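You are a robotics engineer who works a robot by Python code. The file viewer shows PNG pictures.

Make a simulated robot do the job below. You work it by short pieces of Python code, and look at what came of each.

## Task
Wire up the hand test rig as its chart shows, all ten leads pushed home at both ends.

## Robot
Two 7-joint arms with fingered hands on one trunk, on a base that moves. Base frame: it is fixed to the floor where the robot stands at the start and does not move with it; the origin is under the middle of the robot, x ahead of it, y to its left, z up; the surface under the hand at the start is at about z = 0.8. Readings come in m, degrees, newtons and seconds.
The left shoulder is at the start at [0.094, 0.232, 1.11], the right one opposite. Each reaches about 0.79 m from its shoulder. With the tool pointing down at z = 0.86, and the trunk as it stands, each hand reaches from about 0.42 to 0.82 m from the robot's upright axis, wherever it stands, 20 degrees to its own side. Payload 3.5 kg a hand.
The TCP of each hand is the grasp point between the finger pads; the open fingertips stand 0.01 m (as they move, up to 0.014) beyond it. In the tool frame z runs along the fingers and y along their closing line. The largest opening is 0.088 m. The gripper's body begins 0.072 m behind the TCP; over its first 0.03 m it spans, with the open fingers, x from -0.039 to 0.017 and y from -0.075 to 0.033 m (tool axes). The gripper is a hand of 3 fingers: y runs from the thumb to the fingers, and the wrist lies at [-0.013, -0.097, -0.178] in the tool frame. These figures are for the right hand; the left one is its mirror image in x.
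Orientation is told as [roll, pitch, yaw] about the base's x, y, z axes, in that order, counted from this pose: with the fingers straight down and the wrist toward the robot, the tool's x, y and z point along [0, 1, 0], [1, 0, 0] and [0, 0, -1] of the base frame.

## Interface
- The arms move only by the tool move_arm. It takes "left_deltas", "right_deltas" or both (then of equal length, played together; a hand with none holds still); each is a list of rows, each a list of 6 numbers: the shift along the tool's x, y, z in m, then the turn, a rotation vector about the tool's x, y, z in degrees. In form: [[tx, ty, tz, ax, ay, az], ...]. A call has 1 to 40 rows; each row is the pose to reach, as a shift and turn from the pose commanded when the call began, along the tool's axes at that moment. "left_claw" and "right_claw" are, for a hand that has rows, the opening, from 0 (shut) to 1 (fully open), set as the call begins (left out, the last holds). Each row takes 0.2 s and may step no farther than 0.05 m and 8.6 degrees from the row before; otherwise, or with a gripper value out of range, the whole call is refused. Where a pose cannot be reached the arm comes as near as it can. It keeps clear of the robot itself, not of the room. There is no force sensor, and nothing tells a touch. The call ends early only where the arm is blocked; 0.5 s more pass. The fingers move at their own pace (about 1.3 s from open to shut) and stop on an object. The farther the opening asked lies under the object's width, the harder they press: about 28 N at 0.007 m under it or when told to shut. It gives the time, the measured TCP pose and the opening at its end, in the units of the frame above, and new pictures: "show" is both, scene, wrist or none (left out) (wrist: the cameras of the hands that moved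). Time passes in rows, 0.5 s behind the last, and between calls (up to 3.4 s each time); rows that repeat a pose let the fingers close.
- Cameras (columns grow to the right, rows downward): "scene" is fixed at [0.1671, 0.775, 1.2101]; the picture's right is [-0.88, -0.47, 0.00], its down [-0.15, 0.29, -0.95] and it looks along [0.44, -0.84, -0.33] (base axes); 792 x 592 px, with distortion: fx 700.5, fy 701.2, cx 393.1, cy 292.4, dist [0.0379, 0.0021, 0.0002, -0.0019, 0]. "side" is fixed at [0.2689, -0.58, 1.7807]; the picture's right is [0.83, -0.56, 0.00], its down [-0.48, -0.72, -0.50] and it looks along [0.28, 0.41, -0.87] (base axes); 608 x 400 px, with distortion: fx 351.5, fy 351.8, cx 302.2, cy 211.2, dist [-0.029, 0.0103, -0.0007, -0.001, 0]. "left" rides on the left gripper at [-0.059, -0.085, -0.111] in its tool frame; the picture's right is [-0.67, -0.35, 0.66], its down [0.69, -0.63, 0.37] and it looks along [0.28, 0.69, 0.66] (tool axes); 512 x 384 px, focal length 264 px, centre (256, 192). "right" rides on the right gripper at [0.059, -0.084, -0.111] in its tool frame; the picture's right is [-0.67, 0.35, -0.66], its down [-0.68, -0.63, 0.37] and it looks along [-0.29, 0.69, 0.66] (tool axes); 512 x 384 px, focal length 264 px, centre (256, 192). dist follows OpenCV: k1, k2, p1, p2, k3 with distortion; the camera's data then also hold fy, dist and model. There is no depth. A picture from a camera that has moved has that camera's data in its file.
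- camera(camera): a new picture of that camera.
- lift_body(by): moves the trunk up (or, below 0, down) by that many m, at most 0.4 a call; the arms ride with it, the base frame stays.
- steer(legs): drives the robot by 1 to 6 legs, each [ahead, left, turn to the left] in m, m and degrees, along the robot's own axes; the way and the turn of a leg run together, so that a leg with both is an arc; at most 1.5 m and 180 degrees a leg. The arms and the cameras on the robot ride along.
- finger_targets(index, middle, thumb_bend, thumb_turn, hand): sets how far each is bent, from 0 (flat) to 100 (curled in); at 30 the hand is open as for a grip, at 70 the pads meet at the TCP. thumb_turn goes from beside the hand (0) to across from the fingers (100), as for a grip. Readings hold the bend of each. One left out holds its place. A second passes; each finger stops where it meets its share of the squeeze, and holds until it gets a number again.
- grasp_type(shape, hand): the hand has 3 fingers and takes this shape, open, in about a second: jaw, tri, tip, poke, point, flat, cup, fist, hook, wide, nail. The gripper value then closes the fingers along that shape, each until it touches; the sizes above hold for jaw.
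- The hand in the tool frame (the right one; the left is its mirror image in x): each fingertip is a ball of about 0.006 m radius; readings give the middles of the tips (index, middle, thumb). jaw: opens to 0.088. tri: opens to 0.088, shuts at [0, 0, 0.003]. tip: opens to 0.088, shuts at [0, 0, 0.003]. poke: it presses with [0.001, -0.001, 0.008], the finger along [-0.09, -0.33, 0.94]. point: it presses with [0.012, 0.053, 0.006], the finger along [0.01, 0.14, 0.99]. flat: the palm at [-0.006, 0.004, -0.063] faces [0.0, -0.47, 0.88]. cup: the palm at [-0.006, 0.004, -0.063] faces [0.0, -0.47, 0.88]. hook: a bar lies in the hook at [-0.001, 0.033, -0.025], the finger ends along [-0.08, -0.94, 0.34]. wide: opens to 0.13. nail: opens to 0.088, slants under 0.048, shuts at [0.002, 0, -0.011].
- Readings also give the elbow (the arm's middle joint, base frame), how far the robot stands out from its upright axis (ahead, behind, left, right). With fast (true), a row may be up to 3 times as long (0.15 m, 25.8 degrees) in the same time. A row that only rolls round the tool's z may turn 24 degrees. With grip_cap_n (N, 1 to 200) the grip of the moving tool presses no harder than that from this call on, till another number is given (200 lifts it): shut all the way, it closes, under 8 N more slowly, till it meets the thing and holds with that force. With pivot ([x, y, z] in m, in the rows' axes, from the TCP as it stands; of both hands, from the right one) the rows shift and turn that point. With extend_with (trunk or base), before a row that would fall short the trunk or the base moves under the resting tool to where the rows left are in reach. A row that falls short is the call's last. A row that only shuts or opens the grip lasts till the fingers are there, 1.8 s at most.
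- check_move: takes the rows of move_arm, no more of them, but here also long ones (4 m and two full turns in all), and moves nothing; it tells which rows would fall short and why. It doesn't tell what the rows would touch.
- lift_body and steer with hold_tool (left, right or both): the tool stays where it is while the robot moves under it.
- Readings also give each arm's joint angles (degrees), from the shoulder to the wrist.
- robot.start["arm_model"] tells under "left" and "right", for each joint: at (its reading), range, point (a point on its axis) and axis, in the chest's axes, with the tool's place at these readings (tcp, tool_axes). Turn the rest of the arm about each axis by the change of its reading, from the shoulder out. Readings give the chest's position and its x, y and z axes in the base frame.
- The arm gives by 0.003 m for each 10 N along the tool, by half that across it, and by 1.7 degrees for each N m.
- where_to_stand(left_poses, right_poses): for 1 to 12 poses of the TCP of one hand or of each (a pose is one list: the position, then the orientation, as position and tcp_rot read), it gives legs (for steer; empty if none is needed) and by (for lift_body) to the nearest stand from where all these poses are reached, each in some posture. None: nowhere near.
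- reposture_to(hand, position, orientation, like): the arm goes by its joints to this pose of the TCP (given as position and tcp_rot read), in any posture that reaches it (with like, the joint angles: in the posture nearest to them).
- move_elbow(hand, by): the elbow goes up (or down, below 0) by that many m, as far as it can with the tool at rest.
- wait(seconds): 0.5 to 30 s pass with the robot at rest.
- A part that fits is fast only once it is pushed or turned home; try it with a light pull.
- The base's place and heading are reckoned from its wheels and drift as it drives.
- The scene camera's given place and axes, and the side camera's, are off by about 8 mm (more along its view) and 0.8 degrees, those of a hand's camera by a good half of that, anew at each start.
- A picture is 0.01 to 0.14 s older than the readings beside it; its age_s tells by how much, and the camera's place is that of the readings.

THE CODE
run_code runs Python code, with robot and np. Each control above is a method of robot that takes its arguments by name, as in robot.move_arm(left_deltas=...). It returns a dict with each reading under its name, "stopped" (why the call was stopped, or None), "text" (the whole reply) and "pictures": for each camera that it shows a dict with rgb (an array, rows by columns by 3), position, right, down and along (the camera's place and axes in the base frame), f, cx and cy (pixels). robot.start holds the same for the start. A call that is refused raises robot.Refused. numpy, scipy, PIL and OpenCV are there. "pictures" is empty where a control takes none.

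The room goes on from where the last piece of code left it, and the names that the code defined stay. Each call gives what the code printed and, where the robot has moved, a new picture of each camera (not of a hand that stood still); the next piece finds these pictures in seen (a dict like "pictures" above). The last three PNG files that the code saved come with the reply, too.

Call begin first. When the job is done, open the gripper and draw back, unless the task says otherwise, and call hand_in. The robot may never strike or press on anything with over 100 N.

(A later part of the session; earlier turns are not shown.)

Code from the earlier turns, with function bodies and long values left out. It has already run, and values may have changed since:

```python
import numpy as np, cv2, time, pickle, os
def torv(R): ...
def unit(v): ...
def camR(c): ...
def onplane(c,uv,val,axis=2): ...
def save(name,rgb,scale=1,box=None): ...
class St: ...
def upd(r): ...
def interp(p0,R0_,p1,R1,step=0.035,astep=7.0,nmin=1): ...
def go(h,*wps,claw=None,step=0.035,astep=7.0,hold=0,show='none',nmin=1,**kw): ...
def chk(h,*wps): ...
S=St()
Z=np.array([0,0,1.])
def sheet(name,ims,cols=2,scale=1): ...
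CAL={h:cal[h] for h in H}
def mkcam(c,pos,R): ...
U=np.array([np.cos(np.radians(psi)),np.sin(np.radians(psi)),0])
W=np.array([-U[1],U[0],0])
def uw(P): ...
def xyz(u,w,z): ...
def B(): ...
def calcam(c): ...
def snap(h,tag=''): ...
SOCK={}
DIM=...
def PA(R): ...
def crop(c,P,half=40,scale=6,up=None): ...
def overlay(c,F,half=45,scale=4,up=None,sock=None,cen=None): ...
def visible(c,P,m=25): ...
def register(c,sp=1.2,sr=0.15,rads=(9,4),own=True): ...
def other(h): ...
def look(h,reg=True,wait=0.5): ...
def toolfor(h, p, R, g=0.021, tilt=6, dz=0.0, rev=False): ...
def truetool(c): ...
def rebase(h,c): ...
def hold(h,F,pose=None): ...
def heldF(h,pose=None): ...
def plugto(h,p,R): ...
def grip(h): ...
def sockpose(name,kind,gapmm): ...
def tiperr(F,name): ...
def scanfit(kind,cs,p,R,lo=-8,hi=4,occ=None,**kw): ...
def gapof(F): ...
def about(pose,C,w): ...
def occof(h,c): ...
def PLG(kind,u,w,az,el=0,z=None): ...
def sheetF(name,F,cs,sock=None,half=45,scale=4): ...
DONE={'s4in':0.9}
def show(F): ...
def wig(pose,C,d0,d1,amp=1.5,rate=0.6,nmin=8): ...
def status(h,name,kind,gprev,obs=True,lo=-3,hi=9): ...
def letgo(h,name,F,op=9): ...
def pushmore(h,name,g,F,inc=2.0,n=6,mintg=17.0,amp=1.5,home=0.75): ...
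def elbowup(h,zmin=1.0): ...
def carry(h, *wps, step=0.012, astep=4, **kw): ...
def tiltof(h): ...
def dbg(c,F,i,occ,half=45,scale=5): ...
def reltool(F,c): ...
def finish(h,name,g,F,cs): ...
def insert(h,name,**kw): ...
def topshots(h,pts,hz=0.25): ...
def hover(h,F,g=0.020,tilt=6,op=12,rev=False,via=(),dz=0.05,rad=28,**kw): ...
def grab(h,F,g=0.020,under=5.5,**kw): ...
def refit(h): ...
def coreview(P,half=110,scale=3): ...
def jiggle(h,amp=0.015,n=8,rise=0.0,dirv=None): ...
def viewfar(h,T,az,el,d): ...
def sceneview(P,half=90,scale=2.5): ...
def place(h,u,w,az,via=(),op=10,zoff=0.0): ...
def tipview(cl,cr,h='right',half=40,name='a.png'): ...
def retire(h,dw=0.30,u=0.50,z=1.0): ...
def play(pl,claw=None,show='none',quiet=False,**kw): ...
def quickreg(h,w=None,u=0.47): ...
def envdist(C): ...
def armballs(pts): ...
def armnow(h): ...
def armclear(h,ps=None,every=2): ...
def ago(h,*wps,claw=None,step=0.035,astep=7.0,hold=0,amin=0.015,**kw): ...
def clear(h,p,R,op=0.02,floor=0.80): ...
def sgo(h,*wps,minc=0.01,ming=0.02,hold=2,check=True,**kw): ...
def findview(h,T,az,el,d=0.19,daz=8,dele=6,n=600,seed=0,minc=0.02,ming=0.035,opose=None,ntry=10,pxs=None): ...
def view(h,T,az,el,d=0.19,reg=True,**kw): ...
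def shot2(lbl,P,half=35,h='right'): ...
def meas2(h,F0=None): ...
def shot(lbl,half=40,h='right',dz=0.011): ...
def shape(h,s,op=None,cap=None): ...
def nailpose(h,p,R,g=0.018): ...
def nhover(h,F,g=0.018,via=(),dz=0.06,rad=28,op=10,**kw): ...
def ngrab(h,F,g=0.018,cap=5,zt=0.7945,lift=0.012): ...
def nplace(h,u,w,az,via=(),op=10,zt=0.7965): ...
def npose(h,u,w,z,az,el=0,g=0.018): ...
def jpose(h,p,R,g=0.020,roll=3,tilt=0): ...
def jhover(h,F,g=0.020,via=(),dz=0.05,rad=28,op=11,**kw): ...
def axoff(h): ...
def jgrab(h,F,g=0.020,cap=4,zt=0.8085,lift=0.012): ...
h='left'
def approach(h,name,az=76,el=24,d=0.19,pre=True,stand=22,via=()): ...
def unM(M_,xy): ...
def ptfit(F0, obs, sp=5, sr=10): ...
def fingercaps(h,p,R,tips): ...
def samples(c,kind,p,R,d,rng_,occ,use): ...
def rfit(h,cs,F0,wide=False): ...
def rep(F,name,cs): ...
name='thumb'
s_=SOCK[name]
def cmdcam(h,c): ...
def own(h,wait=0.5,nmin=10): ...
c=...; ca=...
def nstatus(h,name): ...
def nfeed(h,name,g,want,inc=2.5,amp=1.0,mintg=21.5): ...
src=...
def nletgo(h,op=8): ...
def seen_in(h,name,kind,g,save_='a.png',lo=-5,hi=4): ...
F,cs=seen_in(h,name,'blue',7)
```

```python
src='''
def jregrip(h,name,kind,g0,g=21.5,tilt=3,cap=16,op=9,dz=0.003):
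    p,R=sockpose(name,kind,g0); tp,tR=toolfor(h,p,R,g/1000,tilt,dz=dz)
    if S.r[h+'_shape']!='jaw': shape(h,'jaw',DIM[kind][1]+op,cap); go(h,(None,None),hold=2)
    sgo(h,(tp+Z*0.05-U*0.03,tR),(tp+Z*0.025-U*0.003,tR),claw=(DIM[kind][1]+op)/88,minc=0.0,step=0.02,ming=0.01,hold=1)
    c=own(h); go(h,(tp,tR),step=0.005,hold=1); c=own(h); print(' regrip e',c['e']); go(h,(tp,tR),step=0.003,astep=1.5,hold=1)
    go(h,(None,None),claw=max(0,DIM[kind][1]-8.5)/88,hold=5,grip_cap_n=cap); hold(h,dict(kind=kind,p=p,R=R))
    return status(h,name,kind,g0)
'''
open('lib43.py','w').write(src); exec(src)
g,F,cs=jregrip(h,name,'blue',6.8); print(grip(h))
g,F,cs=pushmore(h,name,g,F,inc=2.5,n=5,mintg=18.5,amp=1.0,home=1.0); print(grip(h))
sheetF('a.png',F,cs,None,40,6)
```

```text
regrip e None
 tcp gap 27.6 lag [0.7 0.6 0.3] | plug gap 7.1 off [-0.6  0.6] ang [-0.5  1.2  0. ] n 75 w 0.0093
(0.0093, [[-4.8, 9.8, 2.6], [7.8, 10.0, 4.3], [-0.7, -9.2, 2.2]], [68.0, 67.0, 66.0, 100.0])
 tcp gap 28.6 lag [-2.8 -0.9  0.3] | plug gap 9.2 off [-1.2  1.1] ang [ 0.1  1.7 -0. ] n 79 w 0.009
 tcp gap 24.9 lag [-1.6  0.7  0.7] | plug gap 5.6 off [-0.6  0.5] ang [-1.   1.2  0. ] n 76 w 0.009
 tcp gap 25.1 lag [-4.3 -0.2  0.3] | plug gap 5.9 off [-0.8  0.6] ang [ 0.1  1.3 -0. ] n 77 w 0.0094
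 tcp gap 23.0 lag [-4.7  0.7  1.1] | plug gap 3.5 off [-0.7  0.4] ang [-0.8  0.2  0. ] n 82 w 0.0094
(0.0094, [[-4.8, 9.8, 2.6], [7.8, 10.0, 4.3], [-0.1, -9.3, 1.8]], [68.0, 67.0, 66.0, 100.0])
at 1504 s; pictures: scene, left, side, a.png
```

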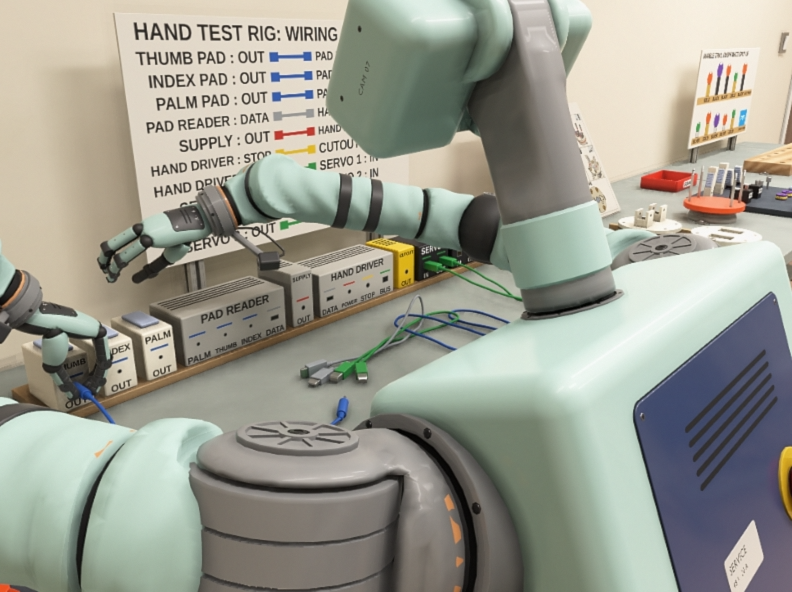

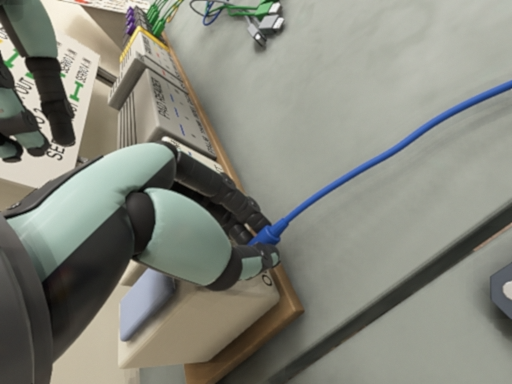

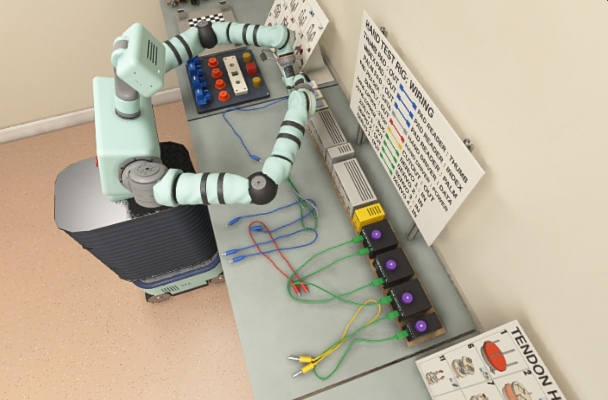

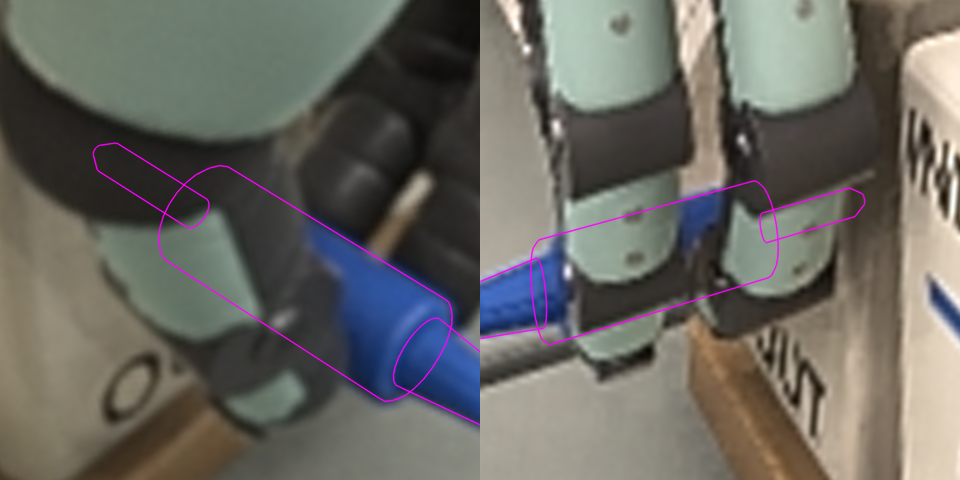

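```python
src='''
def status(h,name,kind,gprev,obs=True,lo=-3,hi=9):
    c=look(h); c['use']=(0,2); tp,tR=truetool(c); ca=look(other(h),wait=0); cs=[c,ca]
    use=cs if c['reg']['n']>0 or ca['reg']['n']==0 else [ca]
    F=scanfit(kind,use,*sockpose(name,kind,round(gprev)),lo=lo,hi=min(hi,int(gprev)+2),occ=occof(h,c),sr=(3,2,2),sp=(2,0.6,0.6)); g=gapof(F)
    F['tg']=(S.uface-uw(tp)[0])*1000; F['lag']=(tp-S.cmd[h][0])@B()*1000
    print(' tcp gap %.1f lag %s | plug gap %.1f off %s ang %s n %d w %s reg %s'%(F['tg'],F['lag'].round(1),g,((uw(F['p'])-SOCK[name])[1:]*1000).round(1),PA(F['R']).round(1),F['n'],S.r[h+'_gripper_width'],[x['reg']['n'] for x in cs]))
    return g,F,cs
'''
open('lib44.py','w').write(src); exec(src)
g,F,cs=status(h,name,'blue',4)
play({h:wig(S.cmd[h],xyz(*s_),0,0.01,1.8,nmin=13)}); g,F,cs=status(h,name,'blue',g)
play({h:wig(S.cmd[h],xyz(*s_),0,1.0,1.8,nmin=13)}); g,F,cs=status(h,name,'blue',g)
sheetF('a.png',F,cs,None,40,6)
```

```text
tcp gap 23.0 lag [-4.7  0.7  1.1] | plug gap 0.9 off [0. 0.] ang [-0.2 -0.4 -0. ] n 18 w 0.0094 reg [0, 40]
 tcp gap 22.7 lag [-4.5  0.7  0.9] | plug gap 0.9 off [0. 0.] ang [-0. -0. -0.] n 16 w 0.0094 reg [0, 40]
 tcp gap 21.1 lag [-3.8  0.1  1.5] | plug gap 0.9 off [0. 0.] ang [-0.1 -0.2 -0. ] n 27 w 0.0093 reg [0, 39]
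at 1512 s; pictures: scene, side, a.png
```

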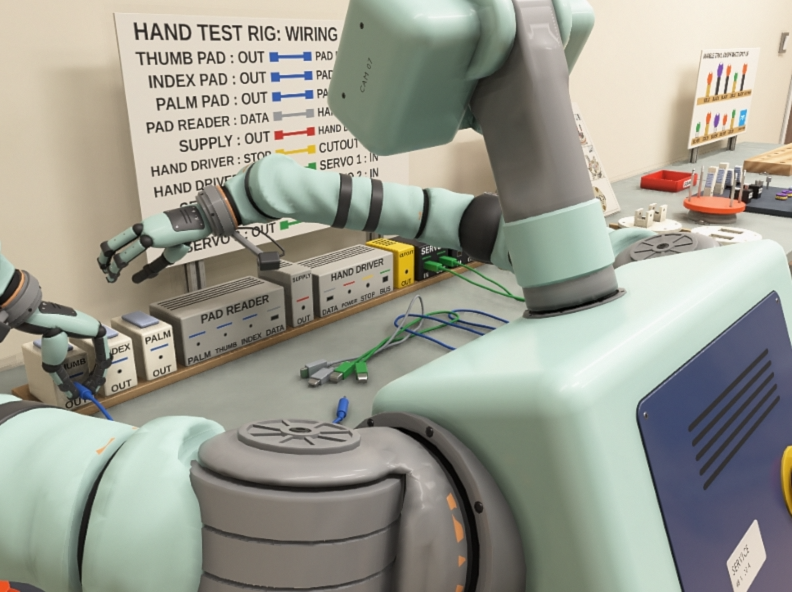

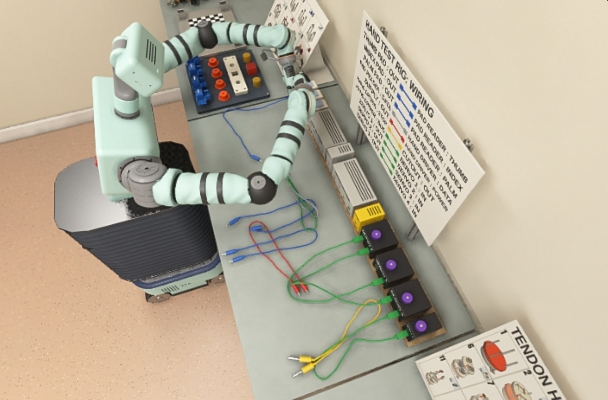

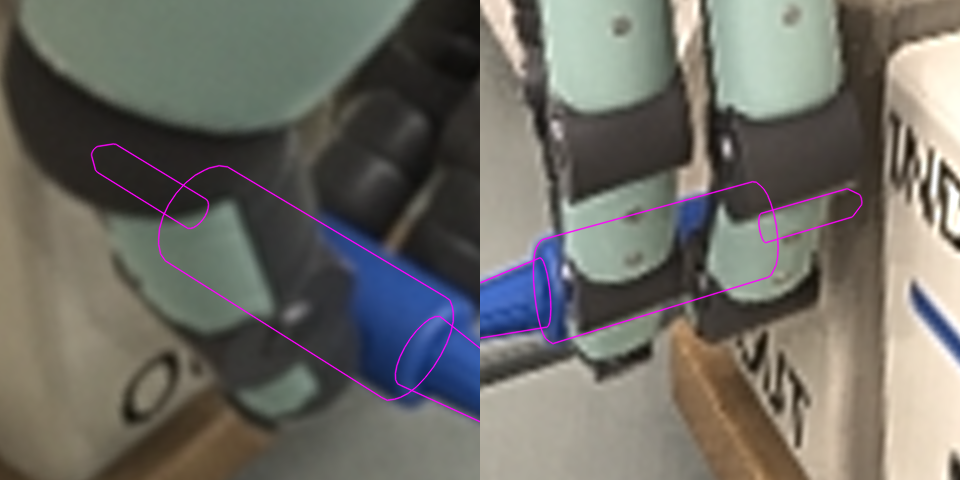

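```python
letgo(h,name,F); F,cs=seen_in(h,name,'blue',2,lo=-5,hi=3)
```

```text
SEEN thumb front [714.1 500.2 839.5] ang [ 0.3  0.3 -0. ] n 185 med 0.12 q  gap 0.8 tip [13.18 -0.07  0.38] [52, 13]
at 1517 s; pictures: scene, left, side, a.png
```

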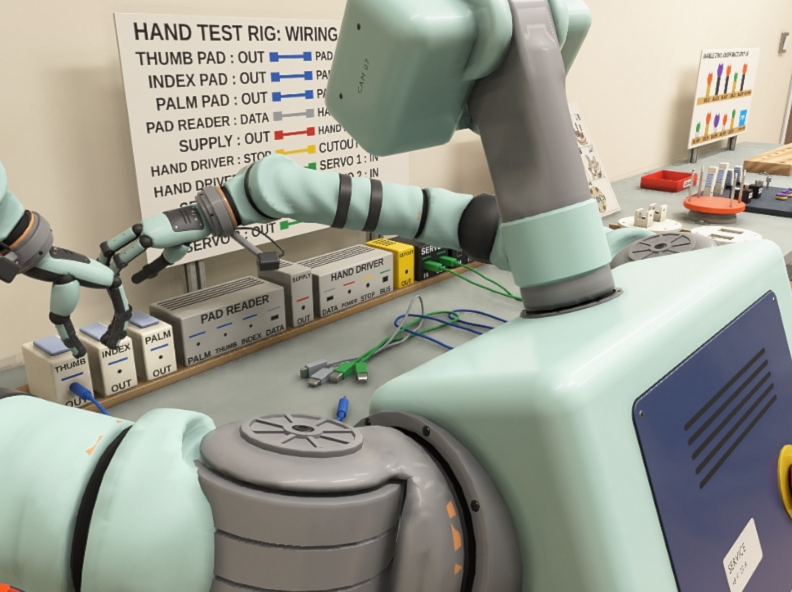

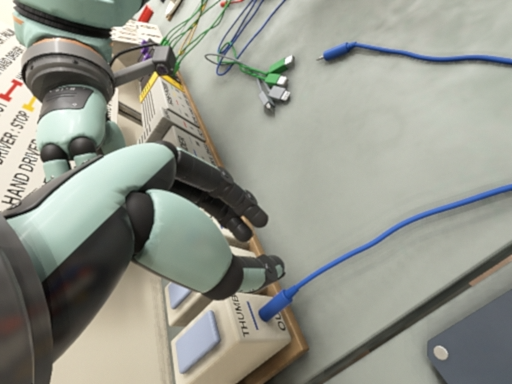

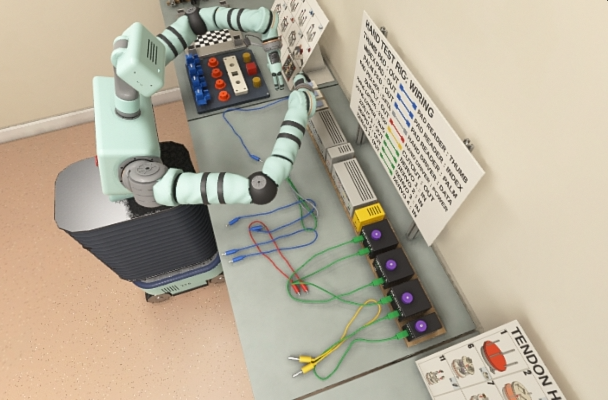

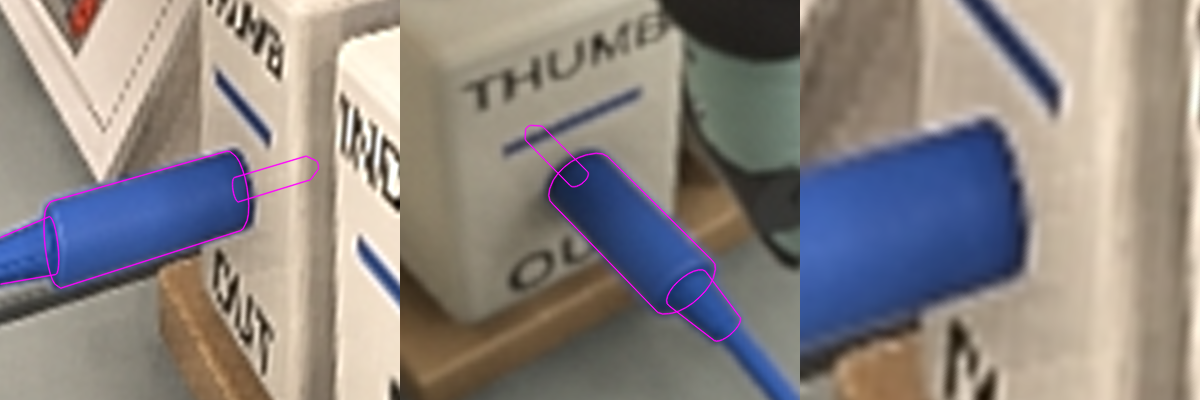

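```python
DONE['thumb']=0.8
src='''
def guess(kind,c,front,rear):
    z=0.8+DIM[kind][2]/2000; a=uw(onplane(c,front,z)); b=uw(onplane(c,rear,z)); return PLG(kind,a[0]*1000,a[1]*1000,np.degrees(np.arctan2(a[1]-b[1],a[0]-b[0])))
def napproach(h,name,via=(),az=78,el=20,d=0.18,obs=True):
    kind=S.held[h]['kind']; L=DIM[kind][3]; sg=1 if h=='right' else -1; s_=SOCK[name]; o=other(h)
    carry(h,*via,(s_[0]*1000-L-45,s_[1]*1000,845,0),(s_[0]*1000-L-30,s_[1]*1000,s_[2]*1000,0),step=0.012,astep=4,hold=0)
    elbowup(h,0.97); t=chk(h,plugto(h,*sockpose(name,kind,-4)))
    if 'every row' not in t: raise RuntimeError(t[:400])
    if obs: ca=view(o,xyz(*s_)-U*(L/2000+0.012),sg*az,el,d,daz=5,opose=plugto(h,*sockpose(name,kind,8)),ming=0.03)
    else: ca=look(o)
    c=own(h); F=rfit(h,[c,ca],heldF(h),True); hold(h,F); rep(F,name,[c,ca]); ims=[overlay(ca,F,40,5,Z,s_)]
    if F['inl']<45: sheetF('b.png',F,[c,ca],name); raise RuntimeError('poor fit')
    for i,gm in enumerate((L+18,L+9,L+4,L+3,L+3,L+3)):
        go(h,plugto(h,*sockpose(name,kind,gm)),step=0.005,astep=2,hold=1)
        c=own(h); ca=look(o,wait=0); F=rfit(h,[c,ca],heldF(h)); hold(h,F); rep(F,name,[c,ca]); e=tiperr(F,name); a=PA(F['R'])
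        if i>=2 and np.hypot(e[1],e[2])<0.6 and max(abs(a[:2]))<1.5: break
    print(' inhand',(S.held[h]['p']*1000).round(1),'tilt %.1f'%tiltof(h),'obs',(uw(ca['position'])*1000).round(0))
    sheet('b.png',ims+[overlay(c_,F,40,5,Z,s_) for c_ in (c,ca)]+[crop(ca,xyz(*s_)-U*0.006,20,10,Z)[0]],4); F['ok']=np.hypot(e[1],e[2])<0.9 and F['inl']>55
    return F,[c,ca]
'''
open('lib45.py','w').write(src); exec(src)
cl=look('left'); F=guess('blue',cl,(327,56),(348,47)); print(uw(F['p']),PA(F['R']))
retire('right',0.30)
gp,gR=nailpose(h,F['p'],F['R'])
c,F=nhover(h,F,g=0.020,dz=0.07,via=[(S.cmd[h][0]-U*0.05+Z*0.02,None)]); save('a.png',overlay(c,F,60,5)); assert F['q']>0.85
c,Fb=ngrab(h,F,g=0.020,cap=6)
q=uw(F['p'])*1000
F,cs=napproach(h,'r_thumb',via=[(q[0]+10,q[1],850,PA(F['R'])[0]),(600,305,852,0)])
```

```text
[0.502 0.279 0.806] [-47.444  -0.      0.   ]
nhover front [503.8 277.2 805.7] ang [-49.3   0.    0. ] n 115 med 0.10 q 1.1 reg 0
nheld front [502.1 279.7 819.8] ang [-51.5   0.8   0. ] n 104 med 0.14 q  [ 15.5  -1.  -11.2] (0.0069, [[-2.3, 7.8, -9.7], [7.3, -1.4, -49.2], [-1.9, -11.6, -11.7]], [74.0, 100.0, 50.0, 100.0])
 reg [59, 72] n 147 inl 106 tip [-29.73  -2.84  -3.89] ang [-3.1 -1.9 -0. ] voff [0.2 0.2]
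 reg [71, 70] n 150 inl 112 tip [-17.41  -0.52   0.36] ang [-0.3  0.1 -0. ] voff [0.2 0.2]
 reg [62, 67] n 149 inl 109 tip [-8.53  0.45  0.54] ang [-0.5  0.1 -0. ] voff [0.3 0.3]
 reg [65, 65] n 147 inl 111 tip [-4.28 -0.   -0.09] ang [ 0.2  0.  -0.3] voff [0.2 0.2]
 inhand [ 15.6   0.6 -10.2] tilt 1.3 obs [666.  83. 933.]
at 1556 s; pictures: scene, right, left, side, a.png, b.png
```

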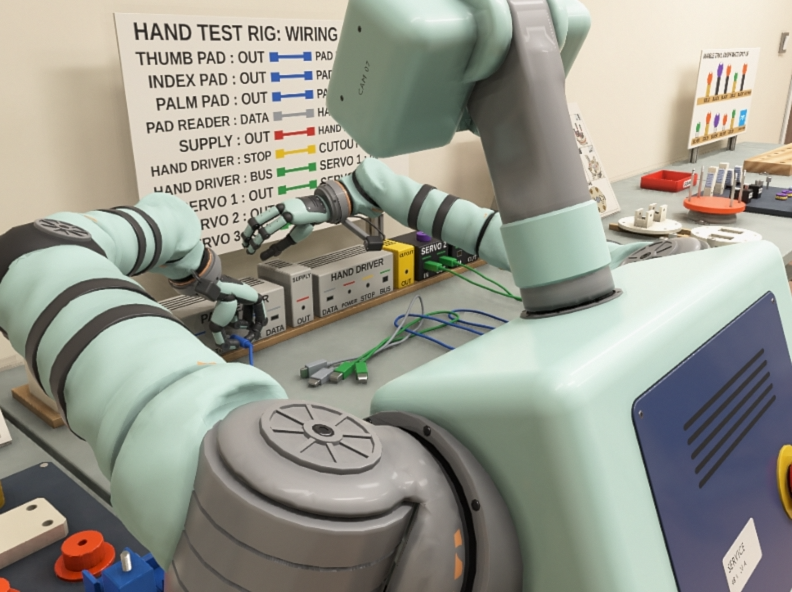

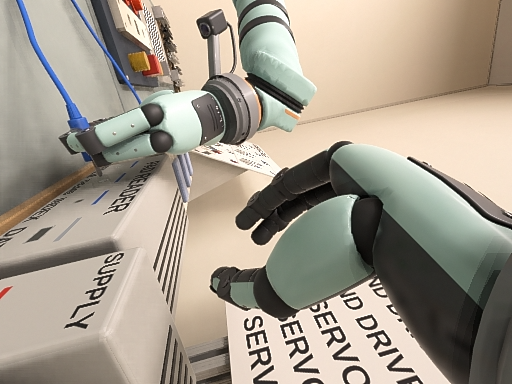

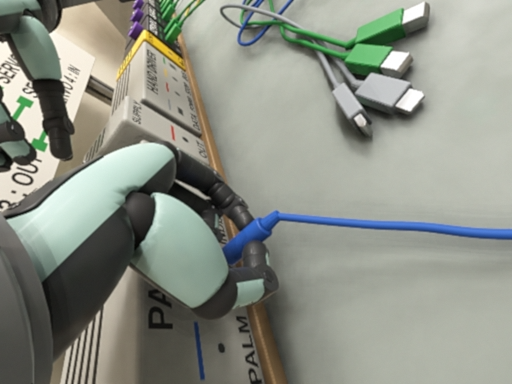

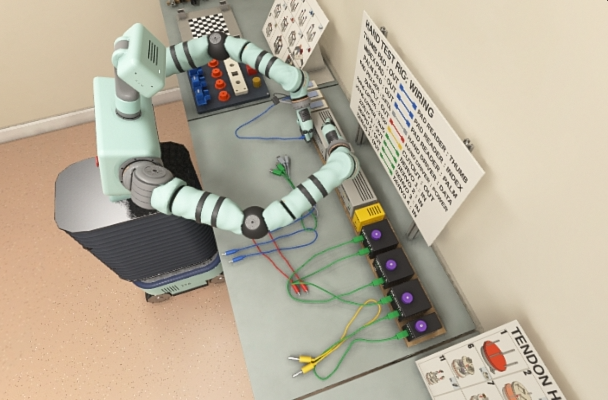

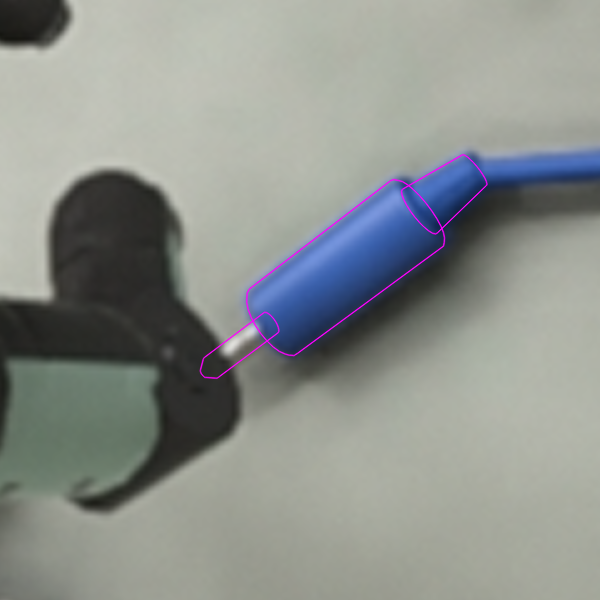

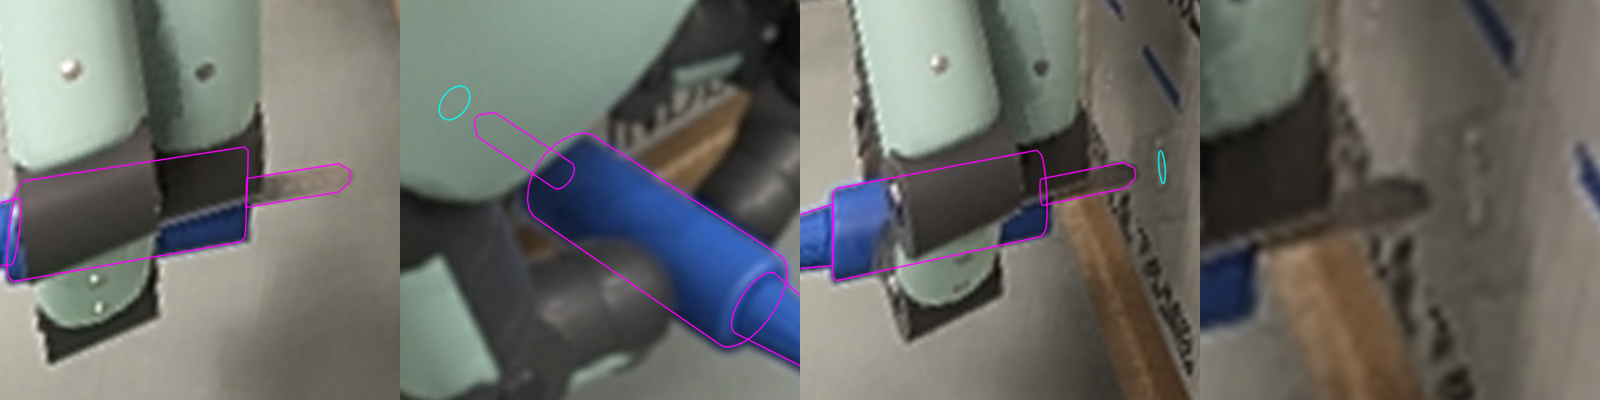

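```python
src='''
def jpush(h,name,g,F,inc=2.5,n=8,mintg=18.8,amp=1.2,maxlag=4.3):
    kind=S.held[h]['kind']; C=xyz(*SOCK[name]); base=S.cmd[h]; d=0; cs=None; lag0=F['lag'][0]; g00=g
    for k in range(n):
        step=min(inc,F['tg']-mintg+0.3,g00+4.6-d) if g>1.2 else 1.2
        if step<0.5: break
        was=g; play({h:wig(base,C,d,d+step,amp)}); d+=step; g,F,cs=status(h,name,kind,g,hi=6)
        if (was<=1.2 and g<=1.2) or F['lag'][0]<-maxlag: break
    if g>1.2:
        play({h:wig(S.cmd[h],C,0,0.6,1.8,nmin=13)}); g,F,cs=status(h,name,kind,g,hi=6)
    return g,F,cs
def ninsert(h,name,want=6,**kw):
    kind=S.held[h]['kind']; L=DIM[kind][3]
    go(h,plugto(h,*sockpose(name,kind,L+1.5)),step=0.002,hold=1)
    g,F,cs=nfeed(h,name,L+1.5,want,**kw)
    if g>L-4.5: sheetF('a.png',F,cs,name,40,6); print('NOT IN'); return None
    nletgo(h); F,cs=seen_in(h,name,kind,round(g)); g=gapof(F)
    if F['inl']<50 or g>L-3: print('UNSURE'); return None
    return jhome(h,name,kind,g)
def jhome(h,name,kind,g,cap=16,**kw):
    g,F,cs=jregrip(h,name,kind,g,cap=cap); g,F,cs=jpush(h,name,g,F,**kw)
    letgo(h,name,F); F,cs=seen_in(h,name,kind,max(1,round(g)),lo=-4,hi=3); DONE[name]=gapof(F); return F,cs
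'''
open('lib46.py','w').write(src); exec(src)
assert F['ok']; r=ninsert(h,'r_thumb')
```

```text
tcp gap 29.1 e [-0.7  0.2 -0.9] | plug gap 14.6 tip [-0.63  3.53 -1.6 ] ang [ 6.  -0.7 -0. ] inl 109 inhand [14.9 -1.3 -9.7] w 0.0067
 tcp gap 27.6 e [-1.  -1.3  0.5] | plug gap 14.4 tip [-0.57  3.2  -1.62] ang [ 7.9 -2.  -0. ] inl 105 inhand [13.7 -2.  -9.6] w 0.0069
stall
NOT IN
at 1562 s; pictures: scene, left, side, a.png
```

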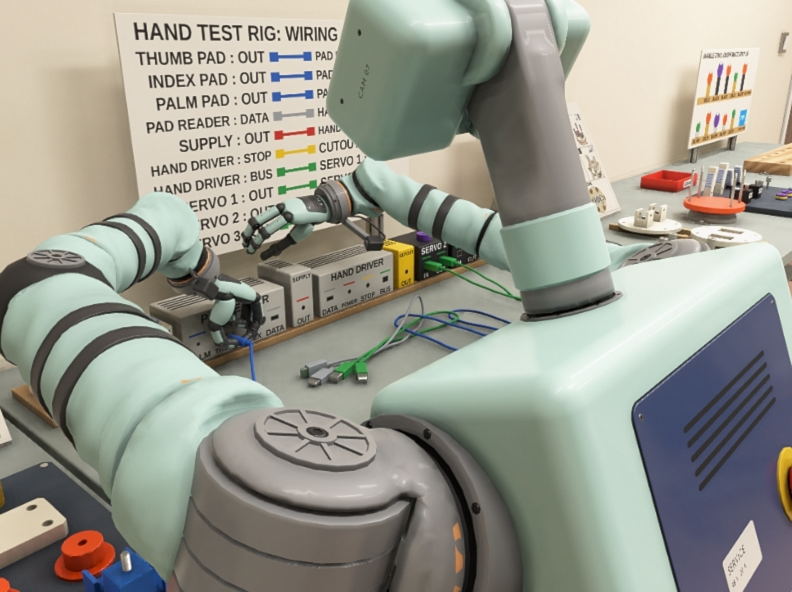

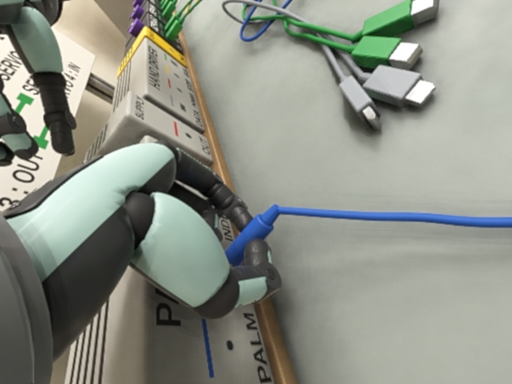

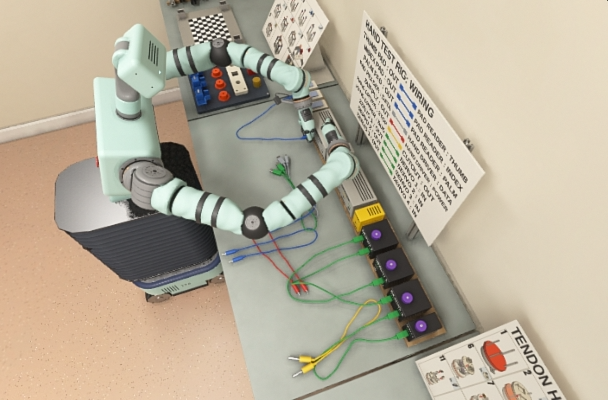

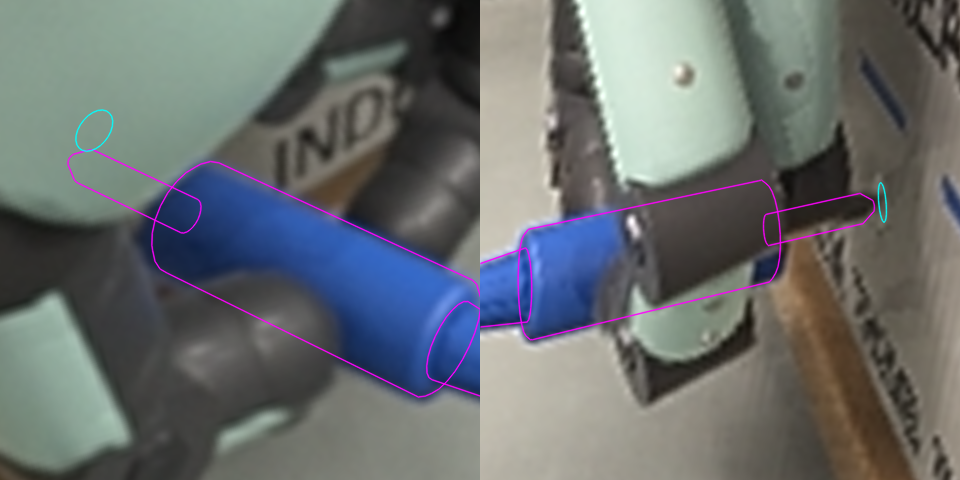

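```python
go(h,(S.cmd[h][0]-U*0.008,None),step=0.003,hold=1)
c=own(h); ca=look('right',wait=0)
for x in S.pics[-40:]:
    if x['cam']=='left' and 'reg' in x:
        y=calcam(x); d=(x['position']-y['position'])@B()*1000; da=torv(camR(x)@camR(y).T)@B()
        tp,tR=truetool(x); tq,_=truetool(y)
        print(x['id'],x['t'],x['reg'].get('n'),'cam',d.round(1),da.round(2),'tcp',((tp-tq)@B()*1000).round(1),x['reg'].get('sd'),(uw(tp)*1000).round(1))
```

```text
494 1483.5 0 cam [ 2.8 -2.5 -2.5] [ 0.19 -0.62 -0.22] tcp [ 3.7 -2.3 -2.2] None [643.1 498.1 898.8]
496 1489.6 0 cam [ 2.9 -2.6 -2.3] [ 0.18 -0.63 -0.2 ] tcp [ 3.8 -2.4 -1.8] None [683.6 500.3 867.2]
497 1491.6 0 cam [ 2.9 -2.6 -2.3] [ 0.18 -0.63 -0.2 ] tcp [ 3.8 -2.4 -1.8] None [686.6 500.3 842.2]
498 1494.6 28 cam [ 2.9 -2.5 -2.3] [ 0.19 -0.63 -0.2 ] tcp [ 3.8 -2.4 -1.8] [0.5  0.25 0.59 0.1  0.13 0.08] [687.3 501.  842.5]
500 1497.0 0 cam [ 2.9 -2.6 -2.3] [ 0.18 -0.63 -0.2 ] tcp [ 3.8 -2.4 -1.8] None [686.2 499.5 842.4]
502 1499.6 27 cam [ 2.9 -2.5 -2.3] [ 0.18 -0.62 -0.2 ] tcp [ 3.8 -2.4 -1.8] [0.5  0.28 0.59 0.1  0.13 0.08] [690.  501.  842.9]
504 1502.0 0 cam [ 2.9 -2.6 -2.3] [ 0.19 -0.63 -0.2 ] tcp [ 3.8 -2.4 -1.8] None [689.8 500.1 842.5]
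506 1504.4 0 cam [ 2.9 -2.5 -2.3] [ 0.19 -0.63 -0.2 ] tcp [ 3.8 -2.4 -1.8] None [691.9 501.  843.2]
508 1504.9 0 cam [ 2.9 -2.6 -2.3] [ 0.19 -0.63 -0.2 ] tcp [ 3.8 -2.4 -1.8] None [691.9 501.  843.2]
510 1508.2 0 cam [ 2.9 -2.6 -2.3] [ 0.19 -0.63 -0.2 ] tcp [ 3.8 -2.4 -1.8] None [692.1 501.  843. ]
512 1511.7 0 cam [ 2.9 -2.6 -2.3] [ 0.18 -0.63 -0.2 ] tcp [ 3.8 -2.4 -1.8] None [693.8 500.4 843.6]
514 1517.1 13 cam [ 2.9 -2.6 -2.3] [ 0.18 -0.63 -0.2 ] tcp [ 3.8 -2.4 -1.8] [0.59 0.52 0.6  0.12 0.12 0.13] [644.  499.9 912.7]
516 1517.6 14 cam [ 2.9 -2.6 -2.3] [ 0.18 -0.63 -0.2 ] tcp [ 3.8 -2.4 -1.8] [0.74 0.62 0.75 0.13 0.13 0.14] [642.8 500.7 914.3]
517 1528.9 0 cam [ 0.  -3.8 -2.4] [-0.34 -0.55 -0.21] tcp [ 0.8 -4.4 -2. ] None [490.6 292.2 864.8]
518 1535.1 0 cam [-0.1 -3.8 -2.4] [-0.36 -0.54 -0.21] tcp [ 0.6 -4.4 -2. ] None [491.3 290.8 808.5]
520 1552.2 59 cam [ 2.9 -2.5 -2.4] [ 0.19 -0.62 -0.21] tcp [ 3.8 -2.3 -2. ] [0.29 0.08 0.24 0.03 0.09 0.04] [655.2 293.2 826.1]
521 1553.8 71 cam [ 3.1 -2.3 -2.3] [ 0.23 -0.61 -0.2 ] tcp [ 4.  -2.1 -1.9] [0.25 0.08 0.23 0.03 0.09 0.04] [668.  294.1 829.2]
523 1555.4 62 cam [ 3.1 -2.3 -2.3] [ 0.23 -0.61 -0.2 ] tcp [ 4.  -2.1 -1.9] [0.25 0.09 0.24 0.03 0.09 0.04] [676.8 295.3 829.4]
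525 1556.4 65 cam [ 3.1 -2.3 -2.3] [ 0.24 -0.61 -0.2 ] tcp [ 4.  -2.  -1.9] [0.24 0.09 0.23 0.04 0.09 0.04] [681.3 294.3 828.7]
527 1559.8 69 cam [ 3.1 -2.3 -2.3] [ 0.24 -0.61 -0.2 ] tcp [ 4.  -2.1 -1.9] [0.24 0.09 0.22 0.04 0.08 0.04] [685.8 294.7 827.9]
529 1561.8 70 cam [ 3.1 -2.3 -2.3] [ 0.24 -0.61 -0.2 ] tcp [ 4.  -2.1 -1.9] [0.24 0.1  0.22 0.04 0.08 0.04] [687.3 293.4 828.4]
531 1563.4 40 cam [ 3.1 -2.3 -2.3] [ 0.24 -0.6  -0.2 ] tcp [ 4.  -2.  -1.9] [0.26 0.11 0.25 0.04 0.09 0.05] [681.  294.7 829.1]
at 1563 s; pictures: scene, left, side
```

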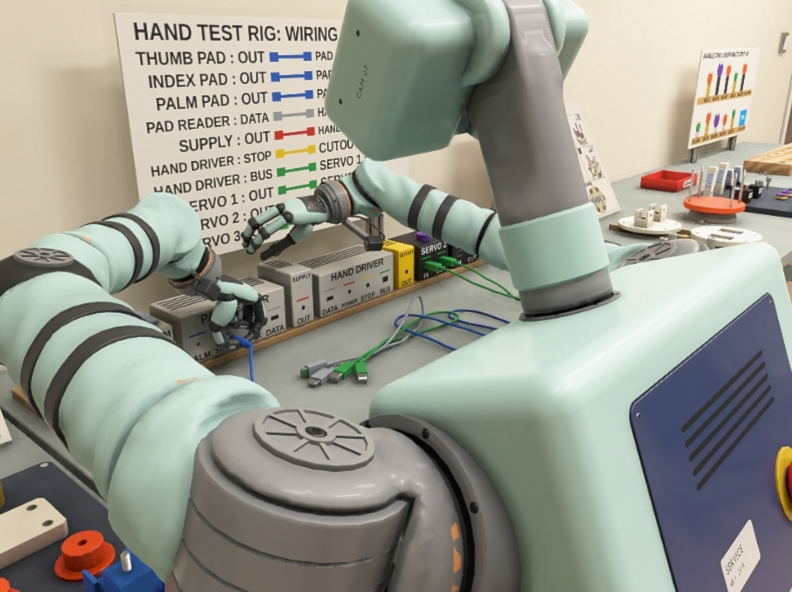

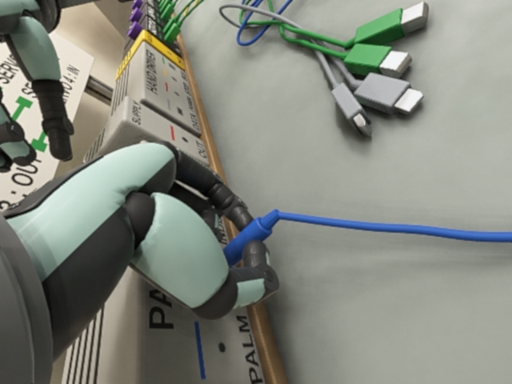

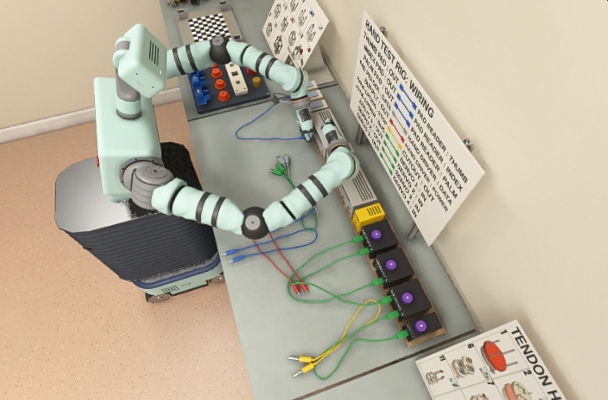

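```python
for x in S.pics[-75:]:
    if 'reg' in x and x['reg']['n']>0 and (x['cam']=='left' or x['id']>515):
        tp,tR=truetool(x); print(x['id'],x['cam'],x['reg'].get('n'),x['reg'].get('med'),'tcp-read',((tp-x['mp'])@B()*1000).round(1),(torv(tR@x['mR'].T)@B()).round(2),(uw(tp)*1000).round(1))
F=rfit(h,[c,ca],heldF(h),True); rep(F,'r_thumb',[c,ca]); hold(h,F); print(S.held[h]['p']*1000,grip(h))
print(SOCK['r_thumb'],SOCK['thumb'],SOCK['r_palm'])
sheetF('a.png',F,[c,ca],'r_thumb',45,7)
```

```text
461 left 29 0.18 tcp-read [ 0.4 -1.6  0.5] [-0.13  0.02  0.07] [516.5 345.1 861.6]
464 left 37 0.22 tcp-read [ 1.5  0.2 -0.2] [ 0.04 -0.05  0.01] [662.6 498.6 843.7]
470 left 58 0.19 tcp-read [ 1.4  0.7 -0.1] [-0.01 -0.13 -0.03] [642.5 486.9 839.1]
471 left 30 0.14 tcp-read [2.3 0.  0.5] [ 0.12 -0.04  0.15] [620.5 489.3 871.8]
472 left 28 0.15 tcp-read [ 0.9 -0.1  1. ] [-0.03  0.06 -0.05] [641.7 489.2 865.5]
473 left 90 0.16 tcp-read [ 1.9  0.4 -0.3] [-0.01 -0.15  0.01] [642.1 489.6 806.9]
476 left 58 0.27 tcp-read [ 2.1 -0.2 -0.8] [-0.01 -0.47 -0.04] [654.  499.1 829.7]
478 left 50 0.19 tcp-read [ 2.1  0.5 -0.3] [ 0.   -0.06  0.04] [667.1 498.8 828.4]
480 left 34 0.23 tcp-read [ 1.5 -0.5 -0.9] [ 0.04 -0.18 -0.09] [674.  498.2 830. ]
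482 left 32 0.21 tcp-read [ 0.8 -1.4 -0.8] [-0.13  0.11  0.01] [680.6 498.5 828.3]
484 left 25 0.27 tcp-read [ 1.1 -0.8 -0.8] [-0.13 -0.25  0.12] [684.8 498.1 828.3]
486 left 25 0.27 tcp-read [ 2.8 -0.6 -0.8] [-0.01  0.1  -0.2 ] [687.4 497.8 828.9]
488 left 24 0.28 tcp-read [ 2.9 -1.3 -0.4] [ 0.03 -0.15  0.01] [689.2 497.4 828.8]
490 left 21 0.26 tcp-read [1.4 0.4 0. ] [-0.19 -0.08 -0.23] [692.  498.  828.5]
492 left 19 0.24 tcp-read [ 1.9 -0.9 -1.1] [-0.03  0.03 -0.14] [693.1 498.1 828.8]
498 left 28 0.25 tcp-read [ 1.3  0.3 -0.6] [ 0.1  -0.11 -0.07] [687.3 501.  842.5]
502 left 27 0.24 tcp-read [ 1.8 -0.5 -0. ] [0.11 0.01 0.14] [690.  501.  842.9]
514 left 13 0.16 tcp-read [ 1.4 -0.5 -0.2] [-0.06 -0.3  -0.05] [644.  499.9 912.7]
516 left 14 0.15 tcp-read [0.2 0.3 1.5] [-0.07 -0.19 -0.04] [642.8 500.7 914.3]
519 right 72 0.2 tcp-read [ 0.2 -1.  -0.8] [ 0.02  0.02 -0.05] [746.4 207.5 931.7]
520 left 59 0.13 tcp-read [ 1.8 -1.6 -0.1] [ 0.03 -0.08  0.  ] [655.2 293.2 826.1]
521 left 71 0.15 tcp-read [ 1.5 -0.3  0.5] [-0.14 -0.12  0.15] [668.  294.1 829.2]
522 right 70 0.16 tcp-read [ 0.1 -1.  -0.7] [-0.05 -0.01 -0.05] [746.1 207.3 932. ]
523 left 62 0.17 tcp-read [ 1.3 -1.5 -0.5] [ 0.17 -0.1   0.06] [676.8 295.3 829.4]
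524 right 67 0.18 tcp-read [ 0.1 -1.  -0.8] [-0.06  0.   -0.05] [746.3 207.3 931.8]
525 left 65 0.16 tcp-read [ 0.3 -0.8 -0.8] [ 0.02 -0.06 -0.02] [681.3 294.3 828.7]
526 right 65 0.19 tcp-read [ 0.1 -1.  -0.7] [-0.07 -0.   -0.06] [746.3 207.3 931.8]
527 left 69 0.21 tcp-read [ 2.  -1.2 -0.2] [ 0.   -0.1  -0.02] [685.8 294.7 827.9]
528 right 66 0.19 tcp-read [ 0.2 -0.9 -0.8] [-0.1   0.15  0.06] [746.1 207.4 932. ]
529 left 70 0.19 tcp-read [ 1.3 -0.2  1. ] [-0.13  0.07 -0.06] [687.3 293.4 828.4]
530 right 67 0.2 tcp-read [-0.4 -1.3 -0.7] [-0.1   0.15  0.04] [745.8 207.4 932.2]
531 left 40 0.15 tcp-read [ 2.3 -0.7  0.2] [ 0.02 -0.11  0.02] [681.  294.7 829.1]
532 right 64 0.19 tcp-read [-0.4 -1.4 -0.7] [-0.04  0.01 -0.07] [746.2 207.3 931.9]
 reg [40, 64] n 140 inl 112 tip [-4.86  2.14  0.34] ang [ 3.   0.2 -0.2] voff [0.2 0.2]
[ 15.476  -0.558 -10.244] (0.0066, [[-3.0, 8.1, -10.8], [7.3, -1.4, -49.2], [-2.6, -12.3, -11.4]], [74.0, 100.0, 50.0, 100.0])
[0.715 0.295 0.839] [0.715 0.5   0.839] [0.715 0.338 0.839]
at 1563 s; pictures: a.png
```

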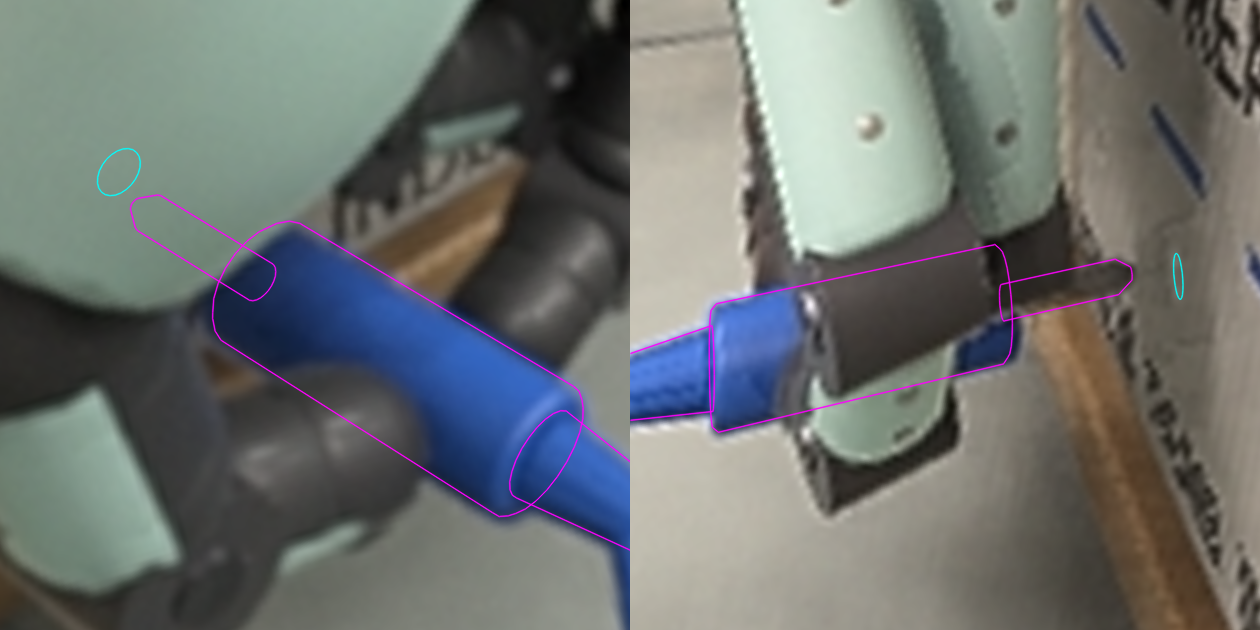

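```python
src='''
def nmeas(h,name,wide=False):
    c=own(h); ca=look(other(h),wait=0); F=rfit(h,[c,ca],heldF(h),wide); hold(h,F); rep(F,name,[c,ca]); return F,[c,ca]
def glide(h,pose,C,amp=0.7,n=7):
    ps=interp(*S.cmd[h],*pose,1,90,nmin=n); out=[]
    for i,q in enumerate(ps):
        ph=2*np.pi*(i+1)/3; a=amp*min(1,(i+1)/1.5,(n-1-i)/2); out.append(about(q,C,a*(W*np.sin(ph)+Z*np.cos(ph))))
    play({h:out+[out[-1]]})
def nenter(h,name,tries=5,bias=(0,0),tol=0.5):
    kind=S.held[h]['kind']; L=DIM[kind][3]; C=xyz(*SOCK[name]); bias=np.array(bias,float)
    for k in range(tries):
        for i in range(5):
            p,R=sockpose(name,kind,L+2.2); glide(h,plugto(h,p+(W*bias[0]+Z*bias[1])/1000,R),C)
            F,cs=nmeas(h,name); e=tiperr(F,name); a=PA(F['R'])
            if np.hypot(*(e[1:]-bias))<tol+0.1*i and max(abs(a[:2]))<2: break
        glide(h,(S.cmd[h][0]+U*(-e[0]+1.8)/1000,S.cmd[h][1]),C); g,F,cs=nstatus(h,name); e=tiperr(F,name)
        if e[0]>0.9 and np.hypot(*e[1:])<2.2: return g,F,cs
        if np.hypot(*e[1:])<1.2:
            glide(h,(S.cmd[h][0]+U*0.0012,S.cmd[h][1]),C,1.2); g,F,cs=nstatus(h,name); e=tiperr(F,name)
            if e[0]>0.9 and np.hypot(*e[1:])<2.2: return g,F,cs
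        bias=np.clip(bias-0.6*unit(e[1:]-bias),-1.5,1.5); print('miss; bias',bias)
        go(h,(S.cmd[h][0]-U*0.005,None),step=0.003,hold=1); nmeas(h,name,True)
    return None
def ninsert(h,name,want=6,bias=(0,0),**kw):
    kind=S.held[h]['kind']; L=DIM[kind][3]; r=nenter(h,name,bias=bias)
    if r is None: print('NOT IN'); return None
    g,F,cs=nfeed(h,name,r[0],want,**kw)
    if g>L-4.5: sheetF('a.png',F,cs,name,40,6); print('SHALLOW'); return None
    nletgo(h); F,cs=seen_in(h,name,kind,round(g)); g=gapof(F)
    if F['inl']<50 or g>L-3: print('UNSURE'); return None
    return jhome(h,name,kind,g)
'''
open('lib47.py','w').write(src); exec(src)
r=ninsert(h,'r_thumb',bias=(-0.4,0))
```

```text
reg [53, 66] n 151 inl 106 tip [-2.61 -2.61 -1.04] ang [-3.4  0.1 -0.1] voff [0.2 0.2]
 reg [65, 65] n 149 inl 110 tip [-1.63 -0.66  0.23] ang [-0.5 -0.8 -0.2] voff [0.2 0.2]
 tcp gap 27.8 e [-0.7 -0.1 -0.6] | plug gap 13.0 tip [ 0.99 -0.56  0.07] ang [-0.  -0.1 -0.2] inl 99 inhand [ 15.    0.5 -10.6] w 0.0077
 tcp gap 25.4 e [-0.1  0.   0.6] | plug gap 11.3 tip [ 2.73 -0.64  0.42] ang [ 0.6  0.1 -0.2] inl 103 inhand [ 14.4   0.6 -10.4] w 0.0071
 tcp gap 22.9 e [ 0.  -1.  -0.7] | plug gap 8.9 tip [ 5.11 -0.7   0.24] ang [ 2.4  1.  -0.2] inl 101 inhand [ 14.3   0.1 -10.7] w 0.0071
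 tcp gap 21.5 e [-0.   0.8  0.2] | plug gap 7.6 tip [ 6.39 -0.6   0.41] ang [ 1.1  0.9 -0.2] inl 111 inhand [ 14.1   0.5 -10.6] w 0.0071
SEEN r_thumb front [707.9 294.5 839.8] ang [ 0.6  2.4 -0. ] n 136 med 0.08 q  gap 7.0 tip [ 6.98 -0.81  0.97] [69, 44]
 regrip e (array([ 2.1, -0.6,  0.2]), array([ 0.01, -0.03, -0.13]))
 tcp gap 28.9 lag [-0.4 -0.  -0.3] | plug gap 8.1 off [-0.7  0.6] ang [ 1.7  0.5 -0. ] n 81 w 0.0087 reg [52, 60]
 tcp gap 26.7 lag [-0.7  0.3  0.1] | plug gap 7.2 off [-0.6  0.6] ang [ 0.1 -0.   0. ] n 85 w 0.0089 reg [52, 64]
 tcp gap 25.5 lag [-2.  -0.4  1. ] | plug gap 6.6 off [-0.8  0.7] ang [ 0.9 -1.3  0. ] n 85 w 0.0089 reg [41, 65]
 tcp gap 24.6 lag [-3.6 -0.7  1. ] | plug gap 6.0 off [-0.8  0.9] ang [ 1.3 -0.9  0. ] n 86 w 0.0083 reg [49, 65]
 tcp gap 20.2 lag [-1.7 -0.3  0.8] | plug gap 1.9 off [-0.8  0.5] ang [ 0.5 -1.   0. ] n 81 w 0.0082 reg [50, 57]
 tcp gap 19.6 lag [-2.8 -0.2  0.6] | plug gap 1.3 off [-0.7  0.6] ang [ 0.4 -0.5  0. ] n 79 w 0.0081 reg [52, 54]
 tcp gap 18.7 lag [-2.9 -0.3  0.3] | plug gap 1.2 off [-0.7  0.5] ang [ 0.1 -0.1  0. ] n 83 w 0.0081 reg [51, 55]
 tcp gap 18.4 lag [-3.8 -0.3  0.7] | plug gap 1.1 off [-0.7  0.5] ang [ 0.1 -0.4  0. ] n 84 w 0.0078 reg [49, 56]
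SEEN r_thumb front [714.2 295.4 840. ] ang [ 0.7 -0.3  0. ] n 188 med 0.08 q  gap 0.6 tip [13.36  0.21  0.49] [71, 35]
at 1616 s; pictures: scene, left, side, a.png
```

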